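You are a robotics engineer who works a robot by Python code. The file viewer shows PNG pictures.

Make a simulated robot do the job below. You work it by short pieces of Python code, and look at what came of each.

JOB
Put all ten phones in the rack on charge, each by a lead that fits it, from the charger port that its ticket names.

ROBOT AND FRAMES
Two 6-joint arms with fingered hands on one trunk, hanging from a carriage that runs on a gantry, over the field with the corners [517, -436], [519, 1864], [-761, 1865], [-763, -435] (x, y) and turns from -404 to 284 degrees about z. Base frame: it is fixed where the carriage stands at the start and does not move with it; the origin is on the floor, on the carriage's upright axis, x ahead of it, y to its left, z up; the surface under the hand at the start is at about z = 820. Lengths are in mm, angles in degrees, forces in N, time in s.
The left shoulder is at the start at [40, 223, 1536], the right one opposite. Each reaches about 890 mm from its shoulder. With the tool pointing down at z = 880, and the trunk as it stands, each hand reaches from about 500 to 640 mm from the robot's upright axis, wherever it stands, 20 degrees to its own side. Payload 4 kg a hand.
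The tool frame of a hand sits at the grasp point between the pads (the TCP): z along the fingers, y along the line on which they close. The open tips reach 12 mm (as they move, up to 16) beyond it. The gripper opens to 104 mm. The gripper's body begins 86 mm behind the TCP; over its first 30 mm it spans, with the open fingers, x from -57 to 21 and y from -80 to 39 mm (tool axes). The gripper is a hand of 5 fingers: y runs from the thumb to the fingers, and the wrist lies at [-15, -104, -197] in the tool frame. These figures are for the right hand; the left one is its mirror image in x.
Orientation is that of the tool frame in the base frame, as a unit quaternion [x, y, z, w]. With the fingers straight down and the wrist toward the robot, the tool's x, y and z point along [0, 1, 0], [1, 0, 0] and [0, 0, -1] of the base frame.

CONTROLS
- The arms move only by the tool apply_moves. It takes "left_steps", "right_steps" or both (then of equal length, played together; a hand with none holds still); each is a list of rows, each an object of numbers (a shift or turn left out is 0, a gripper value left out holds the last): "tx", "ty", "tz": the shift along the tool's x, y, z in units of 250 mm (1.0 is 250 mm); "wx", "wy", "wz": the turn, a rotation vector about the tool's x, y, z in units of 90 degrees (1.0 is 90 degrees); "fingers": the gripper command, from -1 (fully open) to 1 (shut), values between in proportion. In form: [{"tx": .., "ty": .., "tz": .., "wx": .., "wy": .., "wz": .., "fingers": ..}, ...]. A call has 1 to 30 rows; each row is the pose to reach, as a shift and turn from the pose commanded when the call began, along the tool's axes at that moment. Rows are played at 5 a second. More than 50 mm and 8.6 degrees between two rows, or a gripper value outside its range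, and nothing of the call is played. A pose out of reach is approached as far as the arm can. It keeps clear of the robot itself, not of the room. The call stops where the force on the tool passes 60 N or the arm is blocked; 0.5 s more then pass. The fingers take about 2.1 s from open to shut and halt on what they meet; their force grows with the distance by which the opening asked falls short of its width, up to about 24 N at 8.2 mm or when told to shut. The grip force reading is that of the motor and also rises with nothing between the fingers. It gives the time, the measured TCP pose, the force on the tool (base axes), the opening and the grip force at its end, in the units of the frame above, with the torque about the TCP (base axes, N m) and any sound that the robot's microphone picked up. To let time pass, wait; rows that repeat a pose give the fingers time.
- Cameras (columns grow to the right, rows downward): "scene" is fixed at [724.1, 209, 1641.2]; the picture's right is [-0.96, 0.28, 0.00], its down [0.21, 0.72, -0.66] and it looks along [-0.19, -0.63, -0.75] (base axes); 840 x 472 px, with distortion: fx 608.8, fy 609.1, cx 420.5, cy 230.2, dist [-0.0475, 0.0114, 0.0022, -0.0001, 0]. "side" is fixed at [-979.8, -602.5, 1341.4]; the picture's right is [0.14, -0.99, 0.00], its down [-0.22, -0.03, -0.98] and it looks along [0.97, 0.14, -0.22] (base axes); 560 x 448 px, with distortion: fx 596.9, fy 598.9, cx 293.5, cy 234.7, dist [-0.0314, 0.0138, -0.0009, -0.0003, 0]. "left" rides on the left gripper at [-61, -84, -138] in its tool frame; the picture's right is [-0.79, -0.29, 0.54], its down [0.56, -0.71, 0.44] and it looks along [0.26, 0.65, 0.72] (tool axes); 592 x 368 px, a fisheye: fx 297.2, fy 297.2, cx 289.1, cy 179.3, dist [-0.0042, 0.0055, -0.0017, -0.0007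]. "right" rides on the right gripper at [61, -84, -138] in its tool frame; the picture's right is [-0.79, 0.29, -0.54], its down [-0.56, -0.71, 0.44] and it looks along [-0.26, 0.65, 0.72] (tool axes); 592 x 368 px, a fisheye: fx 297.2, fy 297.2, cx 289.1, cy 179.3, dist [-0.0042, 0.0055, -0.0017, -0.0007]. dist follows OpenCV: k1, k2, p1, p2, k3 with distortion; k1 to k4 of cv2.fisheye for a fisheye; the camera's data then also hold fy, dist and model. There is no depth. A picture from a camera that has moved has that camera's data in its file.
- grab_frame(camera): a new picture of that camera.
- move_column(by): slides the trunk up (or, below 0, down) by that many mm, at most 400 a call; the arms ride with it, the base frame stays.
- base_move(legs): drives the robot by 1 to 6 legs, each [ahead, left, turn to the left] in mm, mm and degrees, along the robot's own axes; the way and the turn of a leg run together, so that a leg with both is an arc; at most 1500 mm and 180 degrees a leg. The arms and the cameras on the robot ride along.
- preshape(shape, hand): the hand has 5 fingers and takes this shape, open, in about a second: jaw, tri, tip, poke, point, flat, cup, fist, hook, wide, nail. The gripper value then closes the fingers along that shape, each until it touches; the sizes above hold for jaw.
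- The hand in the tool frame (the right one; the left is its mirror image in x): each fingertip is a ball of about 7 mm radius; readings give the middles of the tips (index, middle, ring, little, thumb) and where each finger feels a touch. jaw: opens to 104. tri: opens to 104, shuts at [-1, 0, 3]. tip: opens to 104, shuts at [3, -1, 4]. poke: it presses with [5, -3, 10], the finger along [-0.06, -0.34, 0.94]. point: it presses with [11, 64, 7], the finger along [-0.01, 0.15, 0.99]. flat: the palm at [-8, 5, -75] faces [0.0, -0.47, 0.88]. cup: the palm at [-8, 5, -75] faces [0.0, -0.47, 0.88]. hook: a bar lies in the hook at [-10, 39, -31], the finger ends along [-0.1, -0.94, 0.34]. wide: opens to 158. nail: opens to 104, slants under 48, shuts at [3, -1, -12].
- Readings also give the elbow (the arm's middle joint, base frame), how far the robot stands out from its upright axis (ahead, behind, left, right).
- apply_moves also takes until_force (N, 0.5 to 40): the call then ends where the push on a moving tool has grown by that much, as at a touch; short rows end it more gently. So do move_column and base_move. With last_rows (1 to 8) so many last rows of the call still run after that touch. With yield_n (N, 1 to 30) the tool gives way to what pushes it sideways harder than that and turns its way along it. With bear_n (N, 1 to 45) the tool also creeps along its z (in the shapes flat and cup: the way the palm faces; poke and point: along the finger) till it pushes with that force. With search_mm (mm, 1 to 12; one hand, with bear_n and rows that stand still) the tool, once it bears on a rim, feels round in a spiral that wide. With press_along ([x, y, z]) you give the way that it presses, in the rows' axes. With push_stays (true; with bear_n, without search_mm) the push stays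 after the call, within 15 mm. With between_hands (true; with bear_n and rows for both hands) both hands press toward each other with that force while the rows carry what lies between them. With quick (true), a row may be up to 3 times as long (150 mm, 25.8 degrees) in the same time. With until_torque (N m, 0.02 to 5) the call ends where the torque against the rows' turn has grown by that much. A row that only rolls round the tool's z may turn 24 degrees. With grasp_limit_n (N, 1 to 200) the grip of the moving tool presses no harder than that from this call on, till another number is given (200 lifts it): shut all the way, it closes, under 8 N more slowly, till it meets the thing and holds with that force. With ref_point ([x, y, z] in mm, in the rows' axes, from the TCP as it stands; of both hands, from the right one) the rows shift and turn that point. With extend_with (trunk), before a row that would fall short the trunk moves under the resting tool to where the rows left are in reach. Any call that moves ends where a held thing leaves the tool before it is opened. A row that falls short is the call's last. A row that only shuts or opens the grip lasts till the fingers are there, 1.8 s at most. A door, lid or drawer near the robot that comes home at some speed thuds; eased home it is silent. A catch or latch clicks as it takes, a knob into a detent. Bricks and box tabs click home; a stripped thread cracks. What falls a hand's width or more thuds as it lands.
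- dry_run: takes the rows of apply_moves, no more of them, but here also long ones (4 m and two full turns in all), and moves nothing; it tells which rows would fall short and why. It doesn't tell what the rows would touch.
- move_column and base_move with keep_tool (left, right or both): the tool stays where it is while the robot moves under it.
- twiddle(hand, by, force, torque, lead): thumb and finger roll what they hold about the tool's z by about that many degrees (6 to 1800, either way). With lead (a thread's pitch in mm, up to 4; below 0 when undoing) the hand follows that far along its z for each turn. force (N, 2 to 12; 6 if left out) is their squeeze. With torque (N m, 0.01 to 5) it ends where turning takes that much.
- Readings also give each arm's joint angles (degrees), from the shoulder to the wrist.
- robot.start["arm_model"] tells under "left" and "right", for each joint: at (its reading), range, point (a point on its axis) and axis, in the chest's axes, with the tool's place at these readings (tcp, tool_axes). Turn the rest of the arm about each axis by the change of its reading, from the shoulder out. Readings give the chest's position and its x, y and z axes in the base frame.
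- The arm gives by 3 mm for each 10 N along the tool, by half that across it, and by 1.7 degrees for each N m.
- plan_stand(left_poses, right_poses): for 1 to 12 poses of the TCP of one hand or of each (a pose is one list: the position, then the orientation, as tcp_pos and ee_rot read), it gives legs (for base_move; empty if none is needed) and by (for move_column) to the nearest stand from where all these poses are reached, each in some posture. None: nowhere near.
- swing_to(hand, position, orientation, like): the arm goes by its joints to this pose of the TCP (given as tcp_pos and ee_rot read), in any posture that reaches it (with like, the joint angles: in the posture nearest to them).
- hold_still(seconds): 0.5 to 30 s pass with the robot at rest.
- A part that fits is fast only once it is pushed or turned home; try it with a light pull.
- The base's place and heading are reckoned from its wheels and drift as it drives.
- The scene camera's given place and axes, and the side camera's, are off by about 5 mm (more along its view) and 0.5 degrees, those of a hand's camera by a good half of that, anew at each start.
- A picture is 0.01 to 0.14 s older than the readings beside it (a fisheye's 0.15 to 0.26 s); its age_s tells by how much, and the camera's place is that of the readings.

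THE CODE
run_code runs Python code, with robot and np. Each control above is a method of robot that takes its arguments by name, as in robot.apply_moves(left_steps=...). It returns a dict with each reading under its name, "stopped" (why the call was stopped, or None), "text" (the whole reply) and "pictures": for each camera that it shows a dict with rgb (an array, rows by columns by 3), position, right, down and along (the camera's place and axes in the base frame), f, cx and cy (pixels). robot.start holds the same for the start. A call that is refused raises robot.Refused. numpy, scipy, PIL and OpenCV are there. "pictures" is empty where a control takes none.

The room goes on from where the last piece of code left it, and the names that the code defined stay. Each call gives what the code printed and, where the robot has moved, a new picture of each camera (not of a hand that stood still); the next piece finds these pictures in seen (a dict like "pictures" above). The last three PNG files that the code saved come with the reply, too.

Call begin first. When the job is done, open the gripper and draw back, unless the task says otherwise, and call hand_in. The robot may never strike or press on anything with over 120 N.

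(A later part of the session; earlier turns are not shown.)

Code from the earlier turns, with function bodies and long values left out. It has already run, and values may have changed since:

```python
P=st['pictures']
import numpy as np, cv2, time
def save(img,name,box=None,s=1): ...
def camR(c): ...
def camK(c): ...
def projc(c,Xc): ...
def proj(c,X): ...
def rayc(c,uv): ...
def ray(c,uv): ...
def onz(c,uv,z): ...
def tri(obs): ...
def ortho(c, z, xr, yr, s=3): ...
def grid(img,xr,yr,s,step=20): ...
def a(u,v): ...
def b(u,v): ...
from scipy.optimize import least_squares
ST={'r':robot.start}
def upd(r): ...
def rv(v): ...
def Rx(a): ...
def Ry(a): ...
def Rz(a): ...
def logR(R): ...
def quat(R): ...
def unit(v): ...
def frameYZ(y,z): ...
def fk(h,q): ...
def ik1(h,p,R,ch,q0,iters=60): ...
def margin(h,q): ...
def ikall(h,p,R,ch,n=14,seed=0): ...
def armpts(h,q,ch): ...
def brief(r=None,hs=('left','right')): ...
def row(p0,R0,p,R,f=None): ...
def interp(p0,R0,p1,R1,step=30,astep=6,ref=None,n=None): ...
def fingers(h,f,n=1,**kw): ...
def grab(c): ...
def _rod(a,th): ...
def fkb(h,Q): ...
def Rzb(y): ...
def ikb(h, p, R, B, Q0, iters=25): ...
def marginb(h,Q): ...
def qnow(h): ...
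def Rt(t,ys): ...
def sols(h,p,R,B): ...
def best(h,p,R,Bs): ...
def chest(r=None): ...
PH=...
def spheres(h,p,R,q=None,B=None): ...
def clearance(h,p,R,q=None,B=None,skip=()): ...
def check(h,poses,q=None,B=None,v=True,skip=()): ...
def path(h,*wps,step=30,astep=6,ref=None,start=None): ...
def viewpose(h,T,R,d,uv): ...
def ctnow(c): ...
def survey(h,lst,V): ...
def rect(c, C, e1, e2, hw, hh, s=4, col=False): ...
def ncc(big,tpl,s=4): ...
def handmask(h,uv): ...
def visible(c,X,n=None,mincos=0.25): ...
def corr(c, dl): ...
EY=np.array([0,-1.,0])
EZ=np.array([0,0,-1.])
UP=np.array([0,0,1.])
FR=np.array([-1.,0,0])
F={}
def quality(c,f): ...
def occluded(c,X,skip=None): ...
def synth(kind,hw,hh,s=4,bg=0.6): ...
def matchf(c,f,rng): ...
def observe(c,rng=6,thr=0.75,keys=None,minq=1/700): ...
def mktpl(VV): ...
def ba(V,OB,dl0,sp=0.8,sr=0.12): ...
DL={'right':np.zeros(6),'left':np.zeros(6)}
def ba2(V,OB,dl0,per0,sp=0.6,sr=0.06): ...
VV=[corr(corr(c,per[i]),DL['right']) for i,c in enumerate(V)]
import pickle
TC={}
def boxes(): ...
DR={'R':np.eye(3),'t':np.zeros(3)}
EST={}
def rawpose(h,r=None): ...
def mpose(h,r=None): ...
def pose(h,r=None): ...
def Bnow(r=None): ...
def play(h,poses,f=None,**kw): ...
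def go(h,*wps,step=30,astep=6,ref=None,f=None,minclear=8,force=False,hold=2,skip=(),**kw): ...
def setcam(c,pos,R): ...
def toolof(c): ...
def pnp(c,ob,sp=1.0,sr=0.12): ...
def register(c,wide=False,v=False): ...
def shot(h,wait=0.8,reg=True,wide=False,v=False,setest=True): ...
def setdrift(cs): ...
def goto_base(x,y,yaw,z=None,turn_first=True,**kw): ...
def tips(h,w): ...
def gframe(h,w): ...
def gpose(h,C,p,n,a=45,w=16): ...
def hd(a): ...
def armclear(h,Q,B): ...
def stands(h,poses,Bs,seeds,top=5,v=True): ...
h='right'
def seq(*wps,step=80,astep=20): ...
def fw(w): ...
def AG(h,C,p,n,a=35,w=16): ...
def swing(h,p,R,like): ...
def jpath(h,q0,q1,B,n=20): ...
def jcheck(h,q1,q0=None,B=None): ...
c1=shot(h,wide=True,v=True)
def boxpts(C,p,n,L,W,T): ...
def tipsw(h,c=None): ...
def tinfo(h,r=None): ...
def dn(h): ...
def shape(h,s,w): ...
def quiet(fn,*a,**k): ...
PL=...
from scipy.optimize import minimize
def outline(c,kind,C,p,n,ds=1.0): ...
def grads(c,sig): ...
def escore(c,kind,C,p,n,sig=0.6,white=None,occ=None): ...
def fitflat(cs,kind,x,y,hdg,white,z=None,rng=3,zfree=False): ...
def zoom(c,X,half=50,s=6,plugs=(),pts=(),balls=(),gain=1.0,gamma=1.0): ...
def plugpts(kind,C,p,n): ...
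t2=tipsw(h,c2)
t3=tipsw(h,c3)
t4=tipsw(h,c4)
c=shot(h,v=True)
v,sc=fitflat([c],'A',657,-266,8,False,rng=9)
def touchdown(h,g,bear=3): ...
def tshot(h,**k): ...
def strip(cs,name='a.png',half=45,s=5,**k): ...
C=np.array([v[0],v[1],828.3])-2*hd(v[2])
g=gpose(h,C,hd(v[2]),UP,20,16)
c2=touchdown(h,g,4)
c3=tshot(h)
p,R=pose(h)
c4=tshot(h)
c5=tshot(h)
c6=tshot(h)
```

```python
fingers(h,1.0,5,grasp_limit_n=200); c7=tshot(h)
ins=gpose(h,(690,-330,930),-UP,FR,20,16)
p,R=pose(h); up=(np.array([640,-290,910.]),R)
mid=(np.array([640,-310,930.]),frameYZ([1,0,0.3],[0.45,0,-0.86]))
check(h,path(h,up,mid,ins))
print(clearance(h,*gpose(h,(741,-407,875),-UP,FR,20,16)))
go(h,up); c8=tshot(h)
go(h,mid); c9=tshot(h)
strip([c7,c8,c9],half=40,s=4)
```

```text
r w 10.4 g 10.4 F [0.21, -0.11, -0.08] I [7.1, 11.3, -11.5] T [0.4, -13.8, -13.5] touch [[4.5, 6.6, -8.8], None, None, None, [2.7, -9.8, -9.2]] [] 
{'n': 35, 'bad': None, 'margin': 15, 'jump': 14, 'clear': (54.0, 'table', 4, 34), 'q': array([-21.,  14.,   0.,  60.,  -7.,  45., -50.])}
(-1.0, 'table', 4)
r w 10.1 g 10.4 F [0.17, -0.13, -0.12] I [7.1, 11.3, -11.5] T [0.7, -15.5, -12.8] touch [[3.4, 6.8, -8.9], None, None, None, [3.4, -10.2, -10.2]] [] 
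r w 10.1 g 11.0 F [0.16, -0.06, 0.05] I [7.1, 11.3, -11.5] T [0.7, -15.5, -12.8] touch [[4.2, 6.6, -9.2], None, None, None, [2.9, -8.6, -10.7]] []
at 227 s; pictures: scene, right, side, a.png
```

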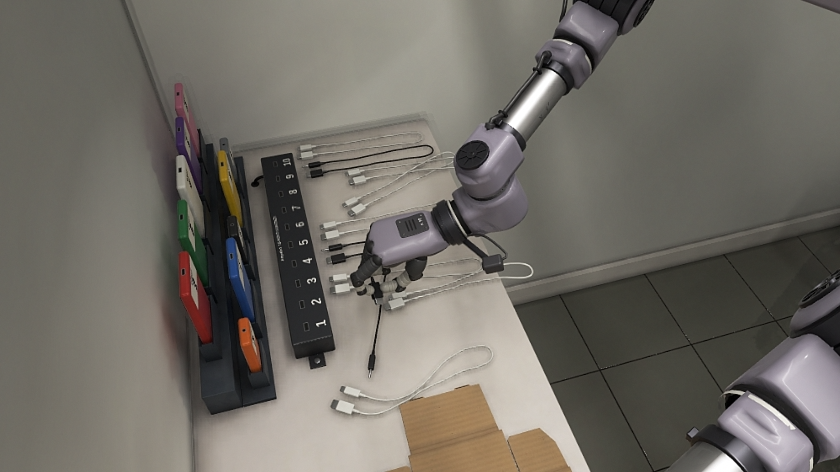

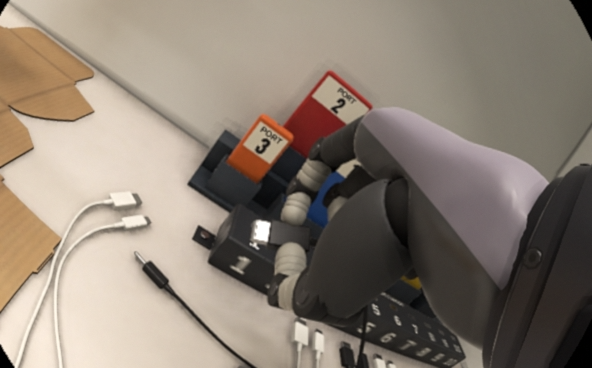

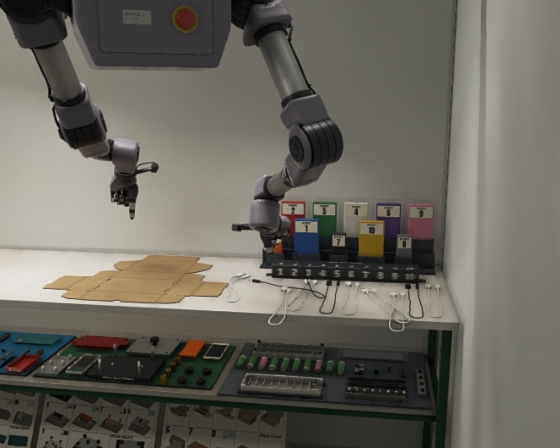

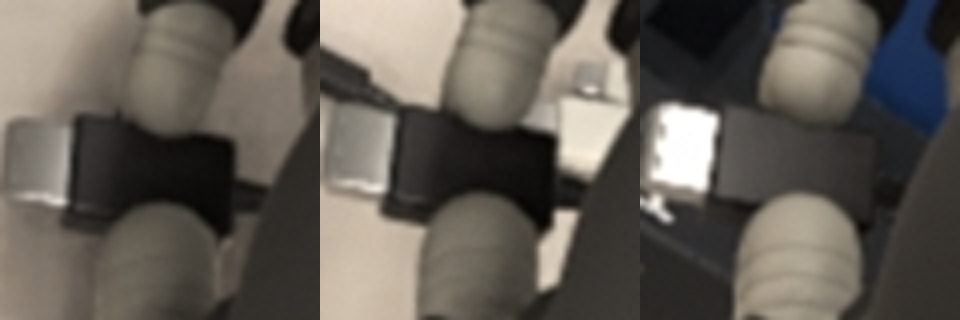

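```python
ins=gpose(h,(690,-330,950),-UP,FR,20,16)
p,R=pose(h); half=interp(p,R,ins[0],ins[1],n=2)[0]
go(h,half,astep=5); c10=tshot(h); s1=shot('side',0); s1b=shot('scene',0)
go(h,ins,astep=5); c11=tshot(h); s2=shot('side',0); s2b=shot('scene',0)
strip([c9,c10,c11],half=40,s=4)
save(np.hstack([s1['rgb'][170:340,220:420],s2['rgb'][170:340,220:420]]),'b.png',None,3)
save(s2b['rgb'],'c.png',(260,150,560,420),3)
```

```text
r w 10.1 g 10.8 F [-0.15, -0.05, -0.3] I [6.2, 10.1, -12.0] T [0.5, -14.0, -12.1] touch [[4.4, 6.4, -8.3], None, None, None, [2.3, -10.5, -10.3]] [] 
r w 10.1 g 10.6 F [-0.23, 0.0, -0.02] I [7.7, 10.1, -11.8] T [1.2, -15.7, -13.5] touch [[4.5, 6.4, -8.7], None, None, None, [1.6, -9.5, -10.3]] []
at 234 s; pictures: scene, right, side, a.png, b.png, c.png
```

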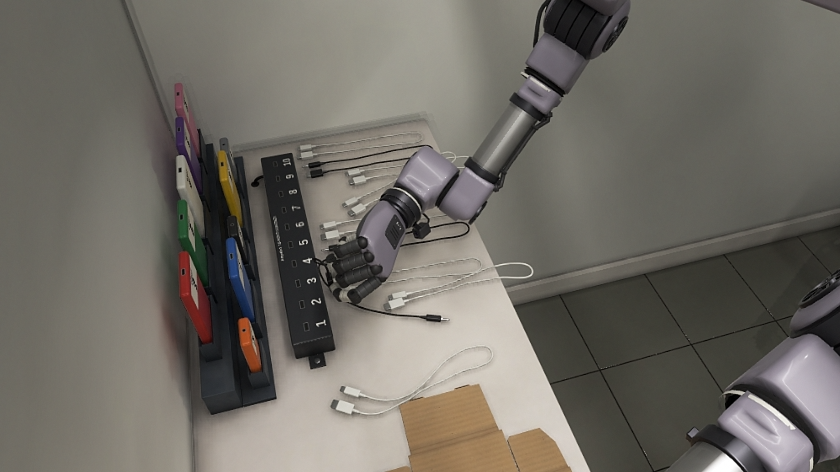

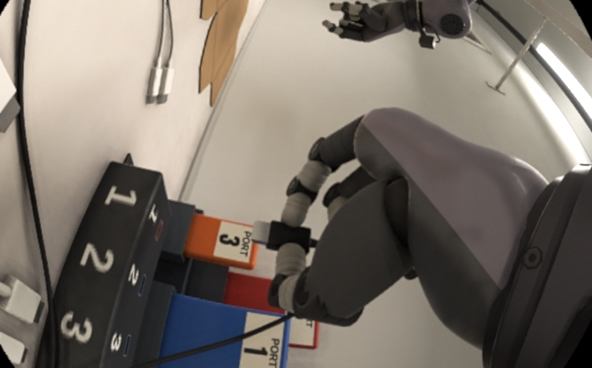

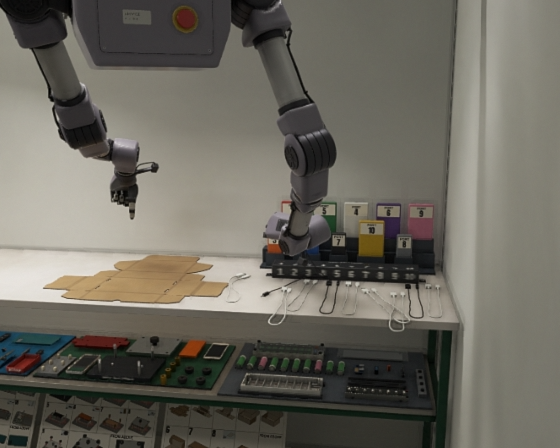

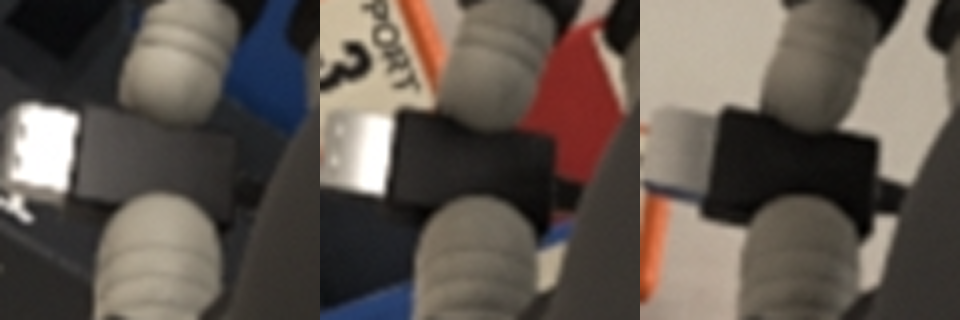

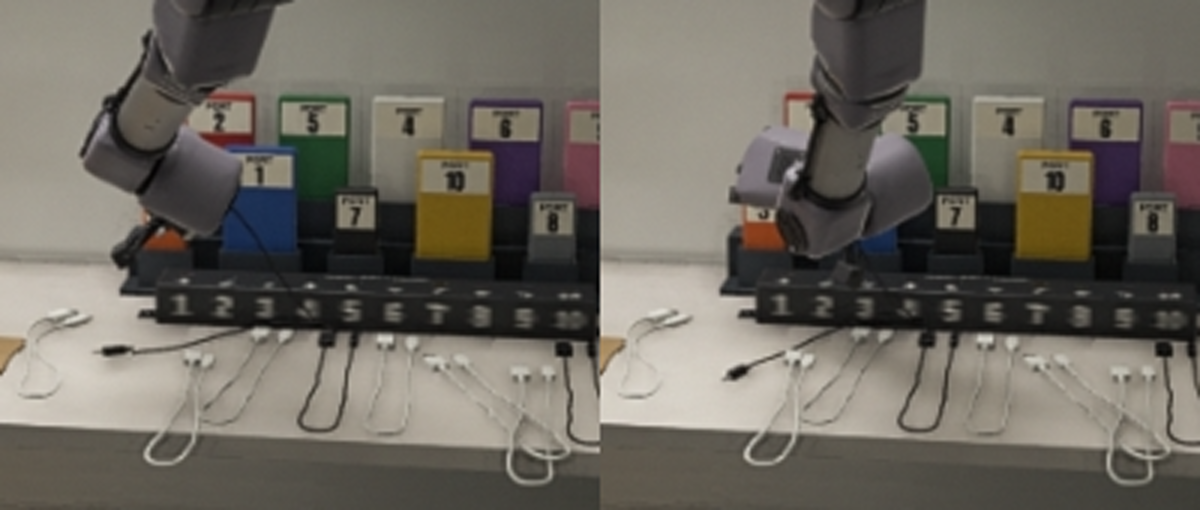

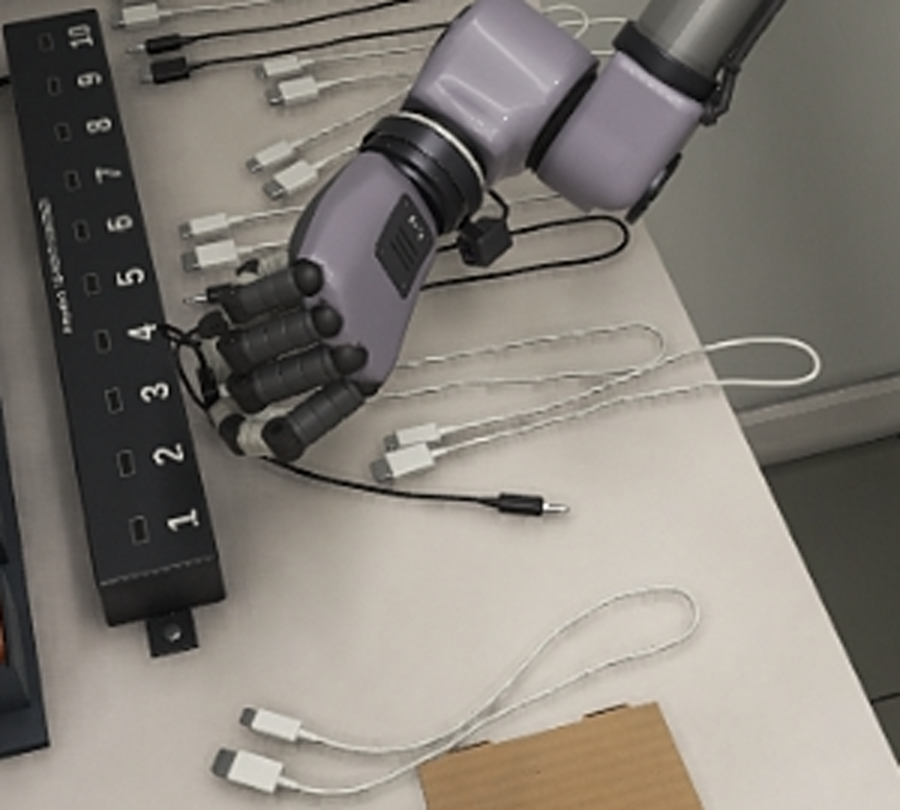

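```python
lib10 = r'''
def toolcam(c):
    o=setcam(c,*TC[c['hand']]); return o
def fingerocc(c,h,tp):
    ct=toolcam(c); I,T=np.array(tp[0]),np.array(tp[4]); sx=1 if h=='right' else -1
    Bs_=[(I+k*np.array([0.1*sx,0.9,-0.42])*3,7.3) for k in range(6)]+[(T+k*np.array([0,-0.9,-0.42])*3,8.3) for k in range(7)]
    UV=np.array([proj(ct,b) for b,_ in Bs_]); RR=np.array([r*ct['f']/np.linalg.norm(b-ct['position']) for b,r in Bs_])+1.0
    def occ(pts):
        u=pts[:,0] if h=='right' else 578-pts[:,0]
        return (np.linalg.norm(pts[:,None]-UV,axis=2)<RR).any(1)|(u>316-(pts[:,1]-235)*0.45)
    return occ
def inhand0(h,kind,a,back=2.0,w=None):
    d=PL[kind]; o,G=gframe(h,d['W']); sx=1 if h=='right' else -1
    p=G@np.array([sx*np.cos(np.radians(a)),0,np.sin(np.radians(a))]); n=G@np.array([sx*np.sin(np.radians(a)),0,-np.cos(np.radians(a))])
    return o+back*p-n*(8.0-d['T']/2),p,n
def pert(ih,x):
    C,p,n=ih; s=np.cross(n,p); M=np.stack([p,s,n],1); R=rv(M@x[3:6]); return C+M@x[:3],R@p,R@n
def fithand(cs,kind,ih,white,sd=(3,1.0,1.2,5,7,5),wt=0.0015,tp=None):
    h=cs[0]['hand']; tp=tp or ST['r'][h+'_fingertips']; occ=fingerocc(cs[0],h,tp); cts=[toolcam(c) for c in cs]; sd=np.array(sd,float)
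    for c in cts: grads(c,1.2); grads(c,0.6)
    def f(x,sig): return -np.mean([escore(c,kind,*pert(ih,x),sig,None,occ) for c in cts])+wt*np.sum((x/sd)**2)
    G=[np.array([a,b,0,0,0,c_]) for a in (-3,-1.5,0,1.5,3) for b in (-1.5,0,1.5) for c_ in (-8,-4,0,4,8)]
    v=min(G,key=lambda x:f(x,1.2)); st=np.array([1,0.7,1,3,4,3.])
    for sig in (1.2,0.6,0.6):
        s=minimize(f,v,args=(sig,),method='Nelder-Mead',options=dict(initial_simplex=np.vstack([v,v+np.diag(st)]),xatol=0.03,fatol=1e-5,maxfev=500)); v=s.x; st=st*0.7
    return v,-s.fun
def toworld(tool,ih): p,R=tool; return p+R@ih[0],R@ih[1],R@ih[2]
'''
open('lib10.py','w').write(lib10); exec(lib10)
ih0=inhand0(h,'A',20); t0=time.time()
for cs_ in ([c3],[c7],[c8],[c11],[c8,c10,c11]):
    x,sc=fithand(cs_,'A',ih0,False); print(x,round(sc,3))
print(time.time()-t0)
ih=pert(ih0,x)
# scene camera to the map
sc0=dict(P['scene']); c,n=None,0
ob=observe(sc0,16,0.6,minq=0); print(len(ob),[(k,round(s,2)) for k,_,s in ob])
save(np.hstack([zoom(toolcam(c_),ih[0],28,9,[('A',*ih)]) for c_ in (c8,c11)]),'a.png')
```

```text
[-1.34  1.22 -0.13  9.29  1.48  0.59] 0.231
[-1.19  1.34 -0.78  6.3   1.17 -0.28] 0.239
[-0.81  1.79 -0.59  2.02  0.78 -1.84] 0.278
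[-1.1   2.15 -0.98  5.2   0.33 -1.97] 0.27
[-1.06  1.78 -1.01  4.42  0.29 -2.15] 0.254
12.779160499572754
30 [('d1', 0.96), ('p1', 0.89), ('d2', 0.97), ('p2', 0.89), ('d3', 0.85), ('p3', 0.84), ('d4', 0.82), ('p4', 0.81), ('d5', 0.97), ('p5', 0.83), ('d6', 0.95), ('p6', 0.75), ('d7', 0.93), ('p7', 0.75), ('d8', 0.96), ('p8', 0.79), ('d9', 0.95), ('p9', 0.67), ('d10', 0.94), ('p10', 0.73), ('s_orange', 0.99), ('s_blue', 0.88), ('s_black', 0.61), ('s_yellow', 0.98), ('s_grey', 0.86), ('s_red', 0.95), ('s_green', 0.94), ('s_white', 0.99), ('s_purple', 0.92), ('s_pink', 0.96)]
at 234 s; pictures: a.png
```

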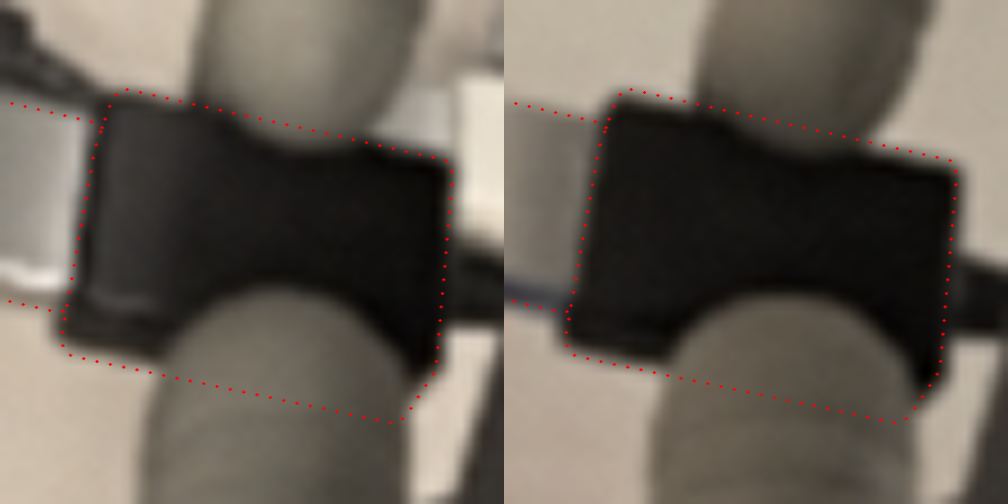

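```python
def grads(c,sig):
    key='h%s'%sig
    if key not in c:
        g=cv2.cvtColor(c['rgb'],cv2.COLOR_RGB2GRAY).astype(np.float32)/90
        g=cv2.GaussianBlur(g,(0,0),sig); c[key]=(cv2.Sobel(g,cv2.CV_32F,1,0,ksize=1)/2,cv2.Sobel(g,cv2.CV_32F,0,1,ksize=1)/2)
    return c[key]
cs_=pnp(sc0,ob,8,0.8); print(np.sqrt(np.mean(cs_[1]**2)), cs_[0]['position']-sc0['position'])
R0_=camR(sc0); DL['scene']=np.concatenate([R0_.T@(cs_[0]['position']-sc0['position']),logR(R0_.T@camR(cs_[0]))]); print(DL['scene'])
def caldim(kind,x,y,white):
    X=np.array([x,y,824.]); cs=[c for c in VV if all(visible(c,X+[dx,dy,0]) for dx in (-14,24) for dy in (-10,10)) and np.linalg.norm(c['position']-X)<300]
    v,_=fitflat(cs,kind,x,y,0,white,rng=1.5); d0=dict(PL[kind]); ks=['L','W','T','l','w']
    def f(u):
        PL[kind].update(dict(zip(ks,u[4:]))); return -np.mean([escore(c,kind,(u[0],u[1],u[3]),hd(u[2]),UP,0.5,white) for c in cs])
    u=np.array([*v,824]+[d0[k] for k in ks])
    for it in range(2): u=minimize(f,u,method='Nelder-Mead',options=dict(initial_simplex=np.vstack([u,u+np.diag([.5,.5,1,.5,.6,.6,.6,.6,.6])]),maxfev=500)).x
    PL[kind].update(d0); print(kind,len(cs),u)
caldim('A',667,-303.5,False); caldim('A',667,-471,False); caldim('A',667,-527,True); caldim('C',667,-552.5,True); caldim('C',673,-432,True); caldim('O',667,-329,False); caldim('O',667,-496.5,False)
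```

```text
0.10502227185854573 [-3.38 -4.95 -3.38]
[ 1.84 -2.04  6.31  0.39  0.16 -0.41]
A 5 [ 667.   -303.04    0.01  823.28   23.51   15.6     7.34    9.11   11.52]
A 3 [ 666.84 -470.81    0.24  823.39   23.74   15.98    6.12    8.85   11.55]
A 3 [ 666.58 -526.39    0.34  825.97   22.3    14.43    4.76    9.76   10.65]
C 3 [ 666.75 -552.09   -0.16  824.55   21.7     9.87    5.51    7.44    7.66]
C 7 [ 672.31 -429.8    -6.57  824.26   22.03   10.62    4.26    7.      7.51]
O 5 [ 667.09 -328.83    0.18  823.68   23.16    8.64    7.71   14.39    2.81]
O 2 [ 666.55 -496.36    0.13  824.45   23.36    8.85    6.5    14.3     3.15]
at 234 s; pictures: none, as the robot has not moved
```

```python
PL['A'].update(L=23.,W=15.4,T=7.2,l=9.2,w=11.6); PL['C'].update(L=22.5,W=10.6,T=5.8,l=7.,w=8.); PL['O'].update(L=23.,W=8.4,T=7.4,l=14.,w=3.)
ih0=inhand0(h,'A',20)
for cs_ in ([c3],[c8],[c11],[c8,c10,c11]):
    x,sc=fithand(cs_,'A',ih0,False); print(x,round(sc,3))
ih=pert(ih0,x)
c11r,n=register(c11,v=True); c10r,n=register(c10,v=True); c9r,n=register(c9,v=True)
save(np.vstack([rect(c,(709,-512,841),EY,EZ,225,24,2.5,True) for c in (VV[0],VV[1],VV[2],c10,c11)]),'a.png')
```

```text
[-1.42  0.43 -0.59  4.24  4.39  0.39] 0.257
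[-0.92  1.06 -0.56  4.1   4.09 -4.  ] 0.359
[-1.22  1.81 -0.82  1.29  1.23 -1.31] 0.3
[-1.19  1.45 -0.37  0.32  1.52 -0.76] 0.296
reg n 3 rms 0.16 shift [-0.42  0.32  0.16] [-0.06  0.03 -0.13]
at 234 s; pictures: a.png
```

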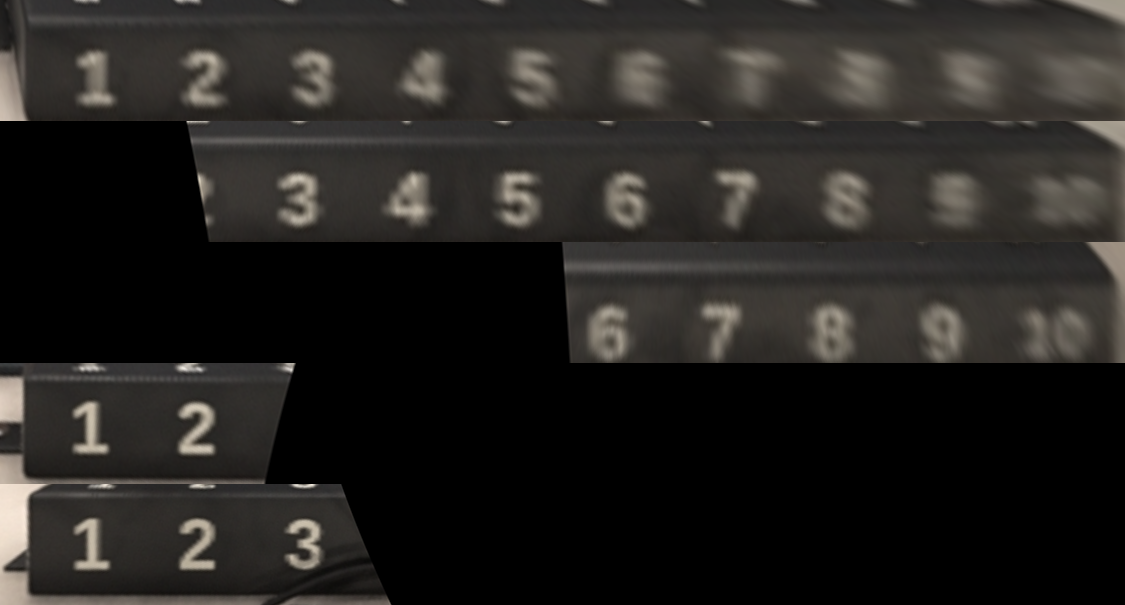

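```python
print([F['d%d'%i]['X'] for i in (1,5,10)])
def ftpl(i,k):
    t=F['d%d'%i]['tpl'].astype(np.float32); H,W=t.shape; M=np.array([[k,0,56-k*(W-1)/2],[0,k,52-k*(H-1)/2]]); return cv2.warpAffine(t,M,(113,105),borderMode=cv2.BORDER_REPLICATE)
for k in (1.1,1.2,1.25,1.3,1.35,1.4):
    print(k,[round(ncc(rect(c11,(707,F['d%d'%i]['X'][1],841),EY,EZ,20,19,4),ftpl(i,k))[2],3) for i in (1,2)])
```

```text
[array([ 716.54, -325.69,  861.11]), array([ 718.93, -492.1 ,  861.26]), array([ 718.13, -701.14,  861.55])]
1.1 [0.8, 0.729]
1.2 [0.894, 0.882]
1.25 [0.933, 0.937]
1.3 [0.958, 0.971]
1.35 [0.968, 0.981]
1.4 [0.965, 0.974]
at 234 s; pictures: none, as the robot has not moved
```

```python
K=1.36
def fX(i,u):
    d=F['d%d'%i]['X']; pp=F['p%d'%i]['X']; return np.array([u[0]+(pp[0]-740.5),pp[1]+u[1]+K*(d[1]-pp[1]),u[2]+K*(d[0]-pp[0]+22.5)])
u=np.array([707,0,840.]); cams=[c for c in VV+[c1,c2,c3,c4,c5,c6,c7,c8] if c.get('n',9)>=7]+[c10,c11]
for it in range(3):
    obs=[]
    for i in range(1,11):
        F['f%d'%i]=dict(X=fX(i,u),e1=EY,e2=EZ,n=FR,hw=14,hh=13,tpl=ftpl(i,K))
    for c in cams:
        for k,uv,s_ in observe(c,8 if it==0 else 4,0.85,keys=['f%d'%i for i in range(1,11)],minq=1/900): obs.append((c,int(k[1:]),uv))
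    s=least_squares(lambda u:np.concatenate([proj(c,fX(i,u))-uv for c,i,uv in obs]),u,loss='soft_l1',f_scale=0.2); u=s.x; print(u,len(obs),np.median(np.abs(s.fun)))
for i in range(1,11): F['f%d'%i]['X']=fX(i,u)
c11r,n=register(c11,v=True); c10r,n=register(c10,v=True)
pickle.dump((F,TC,DL,PH),open('map.pkl','wb'))
def plugtool(h,ih,tip,kind,pw=-UP,nw=FR):
    # tool pose that puts the held plug's tip end at tip, axis pw, face nw
    C,p,n=ih; M=np.stack([p,np.cross(n,p),n],1); pw=unit(pw); nw=unit(nw-pw*(pw@nw)); W_=np.stack([pw,np.cross(nw,pw),nw],1); R=W_@M.T
    return np.array(tip,float)-R@(C+p*(PL[kind]['L']/2+PL[kind]['l'])),R
def tipof(tool,ih,kind): C,p,n=toworld(tool,ih); return C+p*(PL[kind]['L']/2+PL[kind]['l'])
port=F['p3']['X']
t1=plugtool(h,ih,port+[-15,0,40],'A'); t2=plugtool(h,ih,port+[0,0,12],'A'); t3=plugtool(h,ih,port+[0,0,-9],'A')
check(h,path(h,t1,t2)); print(clearance(h,*t3))
```

```text
[704.4    0.05 840.64] 26 0.14813820833668956
[704.41  -0.06 840.58] 24 0.1289925392271556
[704.41  -0.06 840.59] 24 0.1335402630235336
reg n 4 rms 0.18 shift [-1.21  2.27 -1.2 ] [-0.08 -0.14 -0.2 ]
reg n 5 rms 0.23 shift [ 0.15  0.04 -0.18] [-0.13 -0.07 -0.01]
{'n': 5, 'bad': None, 'margin': 14, 'jump': 19, 'clear': (24.0, 'table', 4, 4), 'q': array([ -0.,  20.,   0.,  16., -12.,  68., -44.])}
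(3.0, 'table', 4)
at 234 s; pictures: none, as the robot has not moved
```

```python
_boxes=boxes
def boxes():
    B=_boxes(); B['charger']=([704.4,-730,800],[764,-291,861.6]); return B
for dz in (-30,-50,-70): check(h,path(h,t1,t2,t3),B=Bnow()+[0,0,dz,0])
r=upd(robot.move_column(by=-45,keep_tool='right')); EST[h]=None; print(r['stopped'])
c=shot(h,v=True); go(h,t1); c=shot(h,v=True); go(h,t2); c=tshot(h,v=True); sc_=shot('scene',0)
x,s_=fithand([c],'A',ih0,False); print(x,s_); print('tip-port',tipof(toolof(c),ih,'A')-port, tipof(toolof(c),pert(ih0,x),'A')-port)
W_=toworld(toolof(c),ih)
save(np.hstack([zoom(c,port+[0,0,15],50,6,[('A',*W_)],[port],gamma=0.7),zoom(sc_,port+[0,0,15],30,10,[('A',*W_)],[port],gamma=0.7)]),'a.png')
```

```text
{'n': 6, 'bad': None, 'margin': 26, 'jump': 15, 'clear': (3.0, 'table', 4, 5), 'q': array([ -6.,  20.,   0.,  28., -10.,  62., -43.])}
{'n': 6, 'bad': None, 'margin': 35, 'jump': 12, 'clear': (3.0, 'table', 4, 5), 'q': array([-14.,  22.,   0.,  42.,  -8.,  54., -42.])}
{'n': 6, 'bad': None, 'margin': 33, 'jump': 18, 'clear': (3.0, 'table', 4, 5), 'q': array([-19.,  23.,   0.,  52.,  -6.,  49., -42.])}
None
reg n 4 rms 0.2 shift [-1.19  2.27 -1.14] [-0.07 -0.14 -0.22]
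reg n 5 rms 0.12 shift [-1.92  1.96  1.2 ] [-0.17 -0.23 -0.29]
reg n 3 rms 0.06 shift [-1.5   2.62 -0.18] [-0.24 -0.01  0.07]
r w 9.8 g 10.3 F [-0.04, 0.05, 0.22] I [6.9, 11.3, -10.7] T [0.4, -15.5, -13.1] touch [[4.3, 6.3, -9.5], None, None, None, [2.0, -9.4, -10.6]] [] 
[-1.11  1.05 -1.64  3.53  1.95 -3.4 ] 0.21716090943284766
tip-port [ 0.14  3.26 11.94] [ 1.59  4.6  11.84]
at 240 s; pictures: scene, right, left, side, a.png
```

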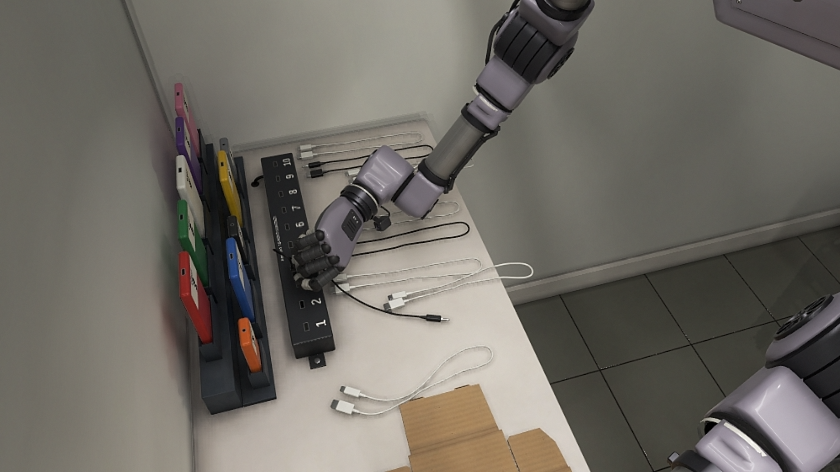

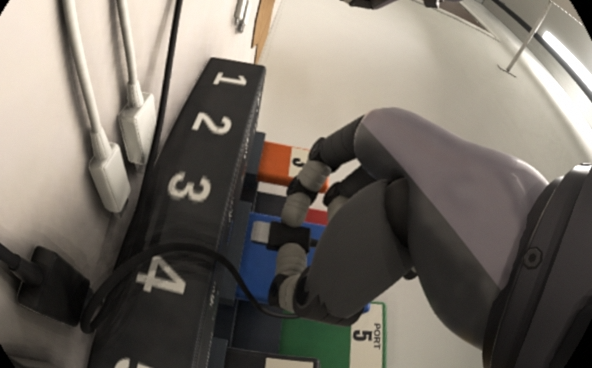

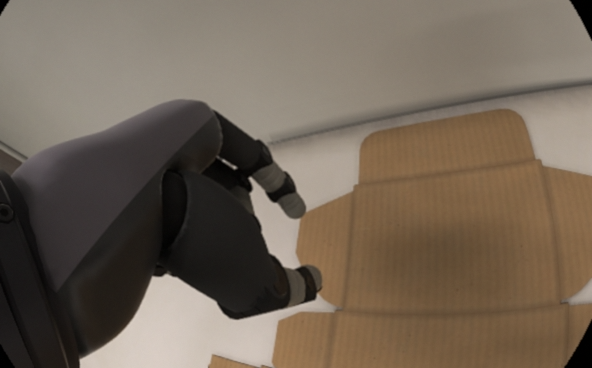

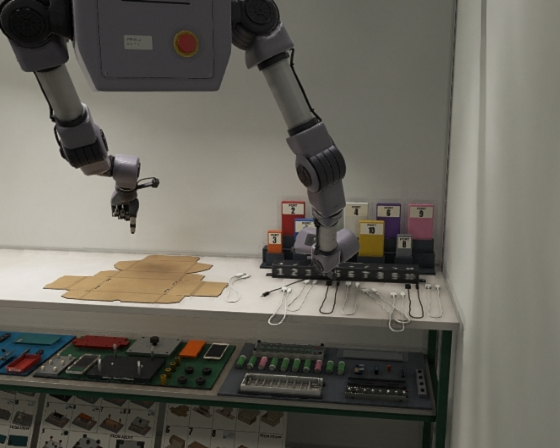

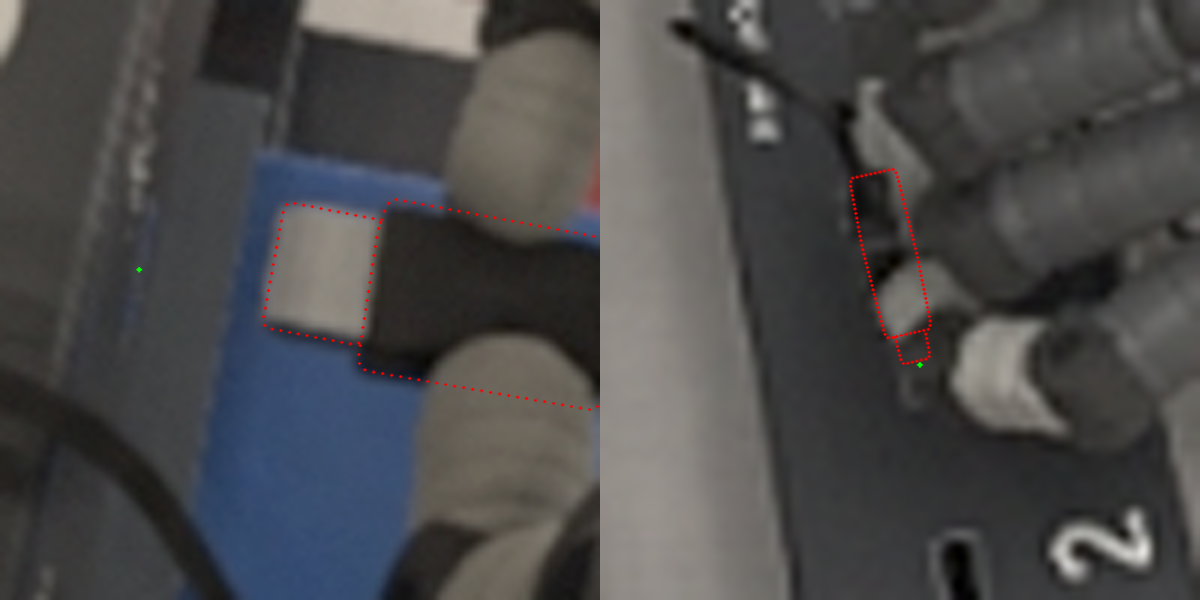

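```python
xa=np.array([-1.15,1.1,-1.7,2,1.8,-2.]); ih=pert(ih0,xa); EST[h]=toolof(c)
t2=plugtool(h,ih,port+[0,0,4],'A'); go(h,t2,minclear=0); c=tshot(h,v=True); EST[h]=toolof(c); print('tip-port',tipof(toolof(c),ih,'A')-port)
t2=plugtool(h,ih,port+[0,0,2.5],'A'); go(h,t2,minclear=0); c=tshot(h,v=True); EST[h]=toolof(c); print('tip-port',tipof(toolof(c),ih,'A')-port)
p,R=pose(h); r=go(h,(p+[0,0,-9],R),step=1,until_force=2.5,minclear=-3); c2=tshot(h,v=True); print('tip-port',tipof(toolof(c2),ih,'A')-port)
save(np.hstack([zoom(cc,port+[0,0,10],45,6,[('A',*toworld(toolof(cc),ih))],[port],gamma=0.7) for cc in (c,c2)]),'a.png')
```

```text
reg n 4 rms 0.13 shift [-0.45  2.08  0.12] [-0.16 -0.03  0.01]
r w 9.8 g 11.1 F [0.01, -0.06, -0.21] I [6.9, 11.3, -10.7] T [0.4, -15.5, -13.1] touch [[3.5, 5.4, -8.7], None, None, None, [2.2, -9.3, -10.2]] [] 
tip-port [-0.42 -1.33  3.81]
reg n 4 rms 0.14 shift [-0.81  1.44  0.05] [-0.2  -0.03 -0.03]
r w 9.8 g 11.4 F [-0.35, 0.03, -0.16] I [6.9, 11.3, -10.7] T [0.4, -15.5, -13.1] touch [[3.6, 6.6, -8.6], None, None, None, [1.9, -9.6, -9.4]] [] 
tip-port [-0.78  0.01  2.84]
STOPPED stopped in row 7 (right hand): the force on the tool changed by as much as was asked; the commanded pose now lies on the row's line, as far along as the tool got
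r w 10.1 g 11.2 F [-0.16, -0.16, -0.19] I [6.9, 11.0, -12.1] T [0.3, -14.4, -12.7] touch [[4.8, 6.8, -8.7], None, None, None, [2.2, -9.0, -10.7]] [] 
tip-port [ 1.13 -2.66 -1.11]
at 246 s; pictures: scene, right, side, a.png
```

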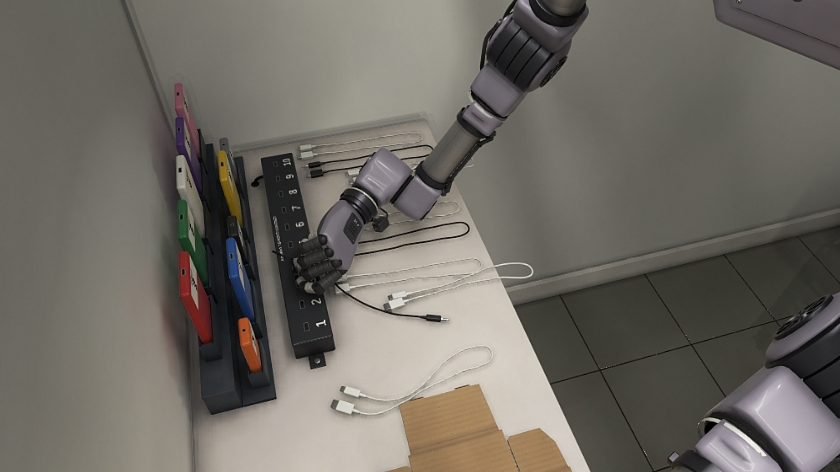

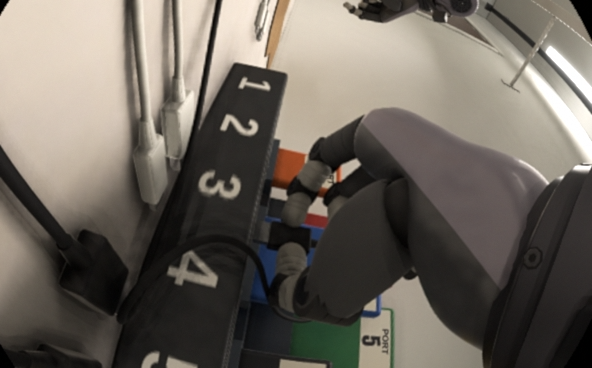

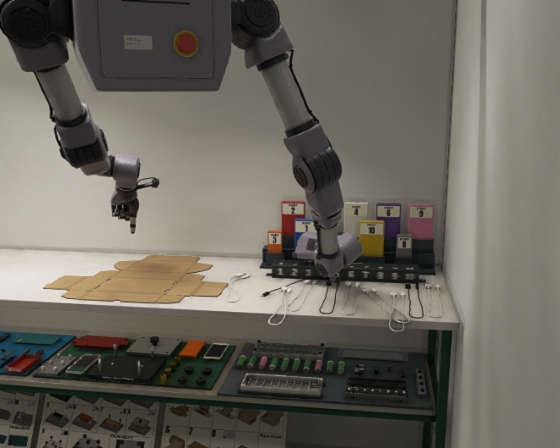

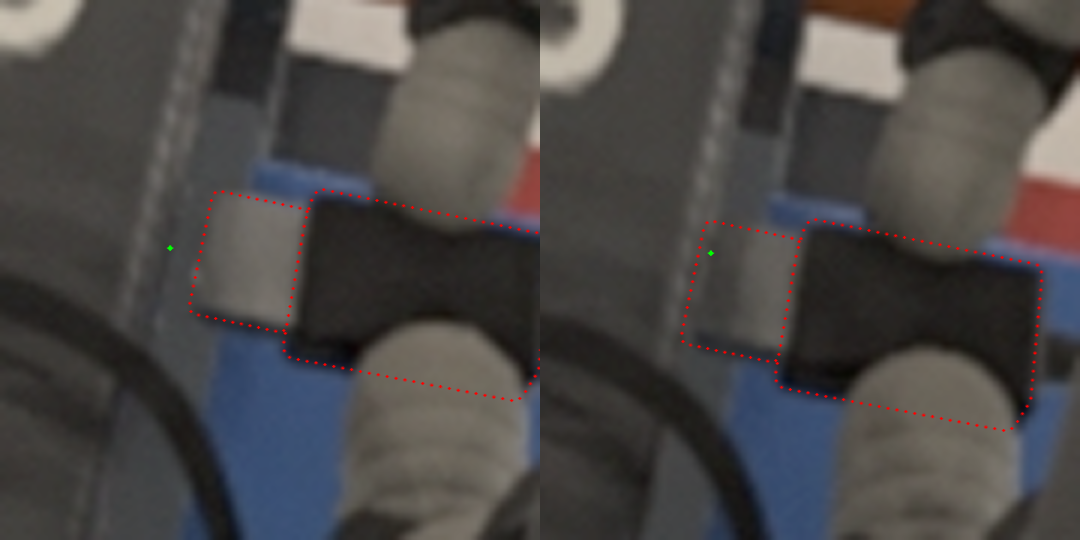

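```python
setdrift([c]); DR['t'][2]=0
c2=tshot(h,v=True); print('tip-port',tipof(toolof(c2),ih,'A')-port, [(k,round(s_,2)) for k,_,s_ in observe(c2,4,0.5)])
EST[h]=toolof(c2)
r=upd(robot.apply_moves(right_steps=[{}]*10,bear_n=5,press_along=dn(h))); tinfo(h); EST[h]=None
c3=tshot(h,v=True); print('tip-port',tipof(toolof(c3),ih,'A')-port)
save(np.hstack([zoom(cc,port+[0,0,10],45,6,[('A',*toworld(toolof(cc),ih))],[port],gamma=0.7) for cc in (c2,c3)]),'a.png')
```

```text
drift yaw 0.02 at work [-0.09 -0.02  0.  ]
reg n 4 rms 0.11 shift [-0.56  1.41  0.44] [-0.05 -0.02  0.  ]
r w 10.1 g 10.7 F [0.01, -0.17, -0.12] I [6.9, 11.0, -12.1] T [0.3, -14.4, -12.7] touch [[5.1, 6.1, -9.3], None, None, None, [1.6, -8.8, -10.9]] [] 
tip-port [-0.23  0.1  -0.67] [('f1', 0.98), ('f2', 0.99), ('f3', 0.91), ('f4', 0.91)]
r w 8.8 g 23.5 F [-0.27, 1.15, 2.56] I [6.6, 11.3, -10.9] T [-2.1, -12.7, -13.2] touch [[2.6, 6.7, -5.6], None, None, None, [0.6, -8.5, -8.3]] [] 
reg n 3 rms 0.13 shift [ 0.04  0.48 -1.09] [-0.21  0.03 -0.01]
r w 8.8 g 23.9 F [-0.65, 1.69, 4.0] I [6.6, 11.3, -10.9] T [-2.1, -12.7, -13.2] touch [[3.2, 6.7, -6.5], None, None, None, [0.4, -8.7, -8.0]] [] 
tip-port [-0.84  0.29 -4.9 ]
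at 250 s; pictures: scene, right, side, a.png
```

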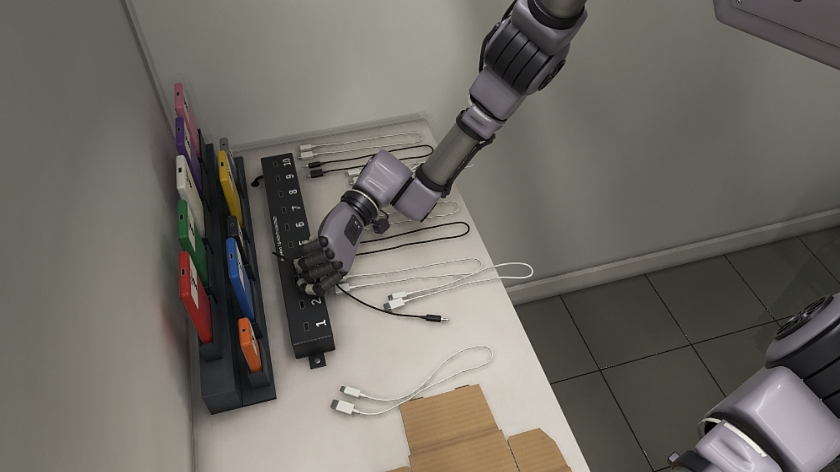

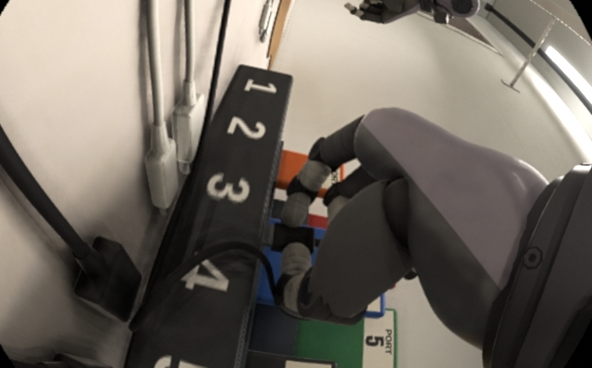

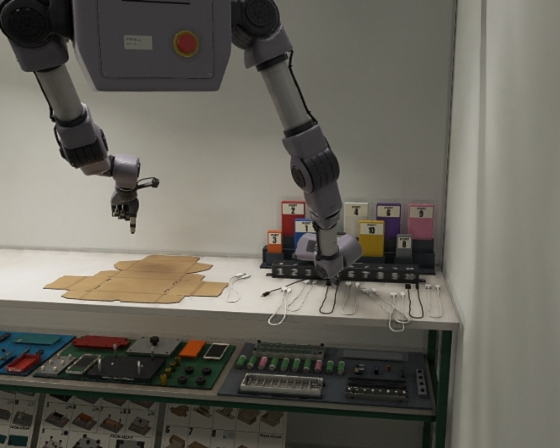

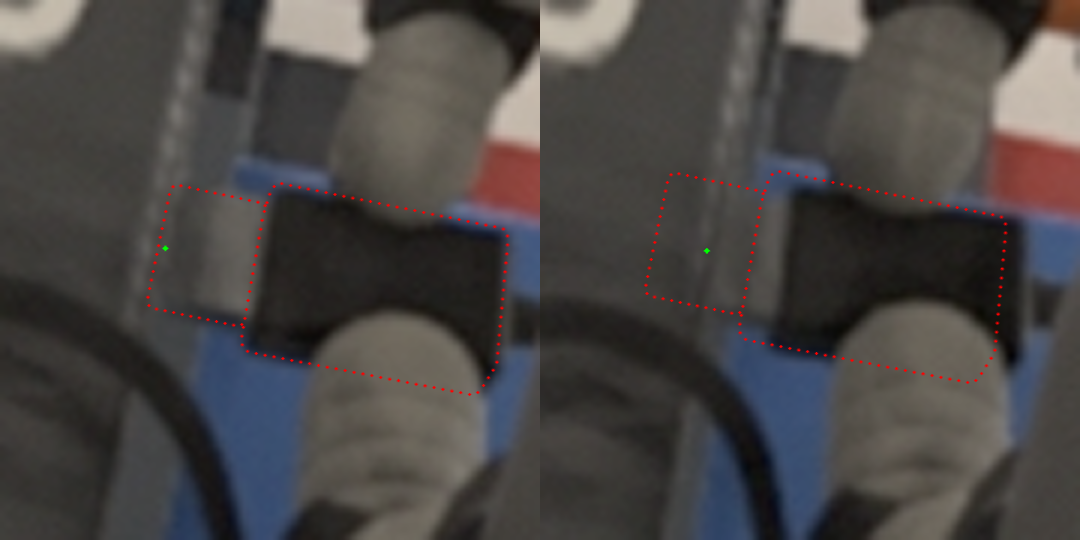

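```python
r=upd(robot.apply_moves(right_steps=[{}]*12,bear_n=10,press_along=dn(h))); tinfo(h); EST[h]=None
print([l for l in r['text'].split('\n') if not l.startswith(('left_','right_','chest','robot','trunk','stands'))])
c4=tshot(h,v=True); print('tip-port',tipof(toolof(c4),ih,'A')-port)
save(np.hstack([zoom(cc,port+[0,0,10],45,6,[('A',*toworld(toolof(cc),ih))],[port],gamma=0.7) for cc in (c3,c4)]),'a.png')
```

```text
r w 8.4 g 23.7 F [-1.2, 2.73, 7.78] I [6.6, 11.3, -10.9] T [-4.2, -12.4, -12.9] touch [[3.2, 6.3, -6.3], None, None, None, [-0.9, -8.3, -7.5]] [] 
['time_s: 252.7', "right joints allow a turn about the tool's z of: [10.0, -70.0]"]
reg n 3 rms 0.14 shift [0.56 0.04 0.37] [-0.09 -0.03 -0.05]
r w 8.4 g 23.1 F [-1.23, 2.07, 9.91] I [6.6, 11.3, -10.9] T [-4.2, -12.4, -12.9] touch [[3.2, 7.3, -6.7], None, None, None, [-0.9, -8.0, -6.3]] [] 
tip-port [-0.12  0.94 -8.64]
at 253 s; pictures: scene, right, side, a.png
```

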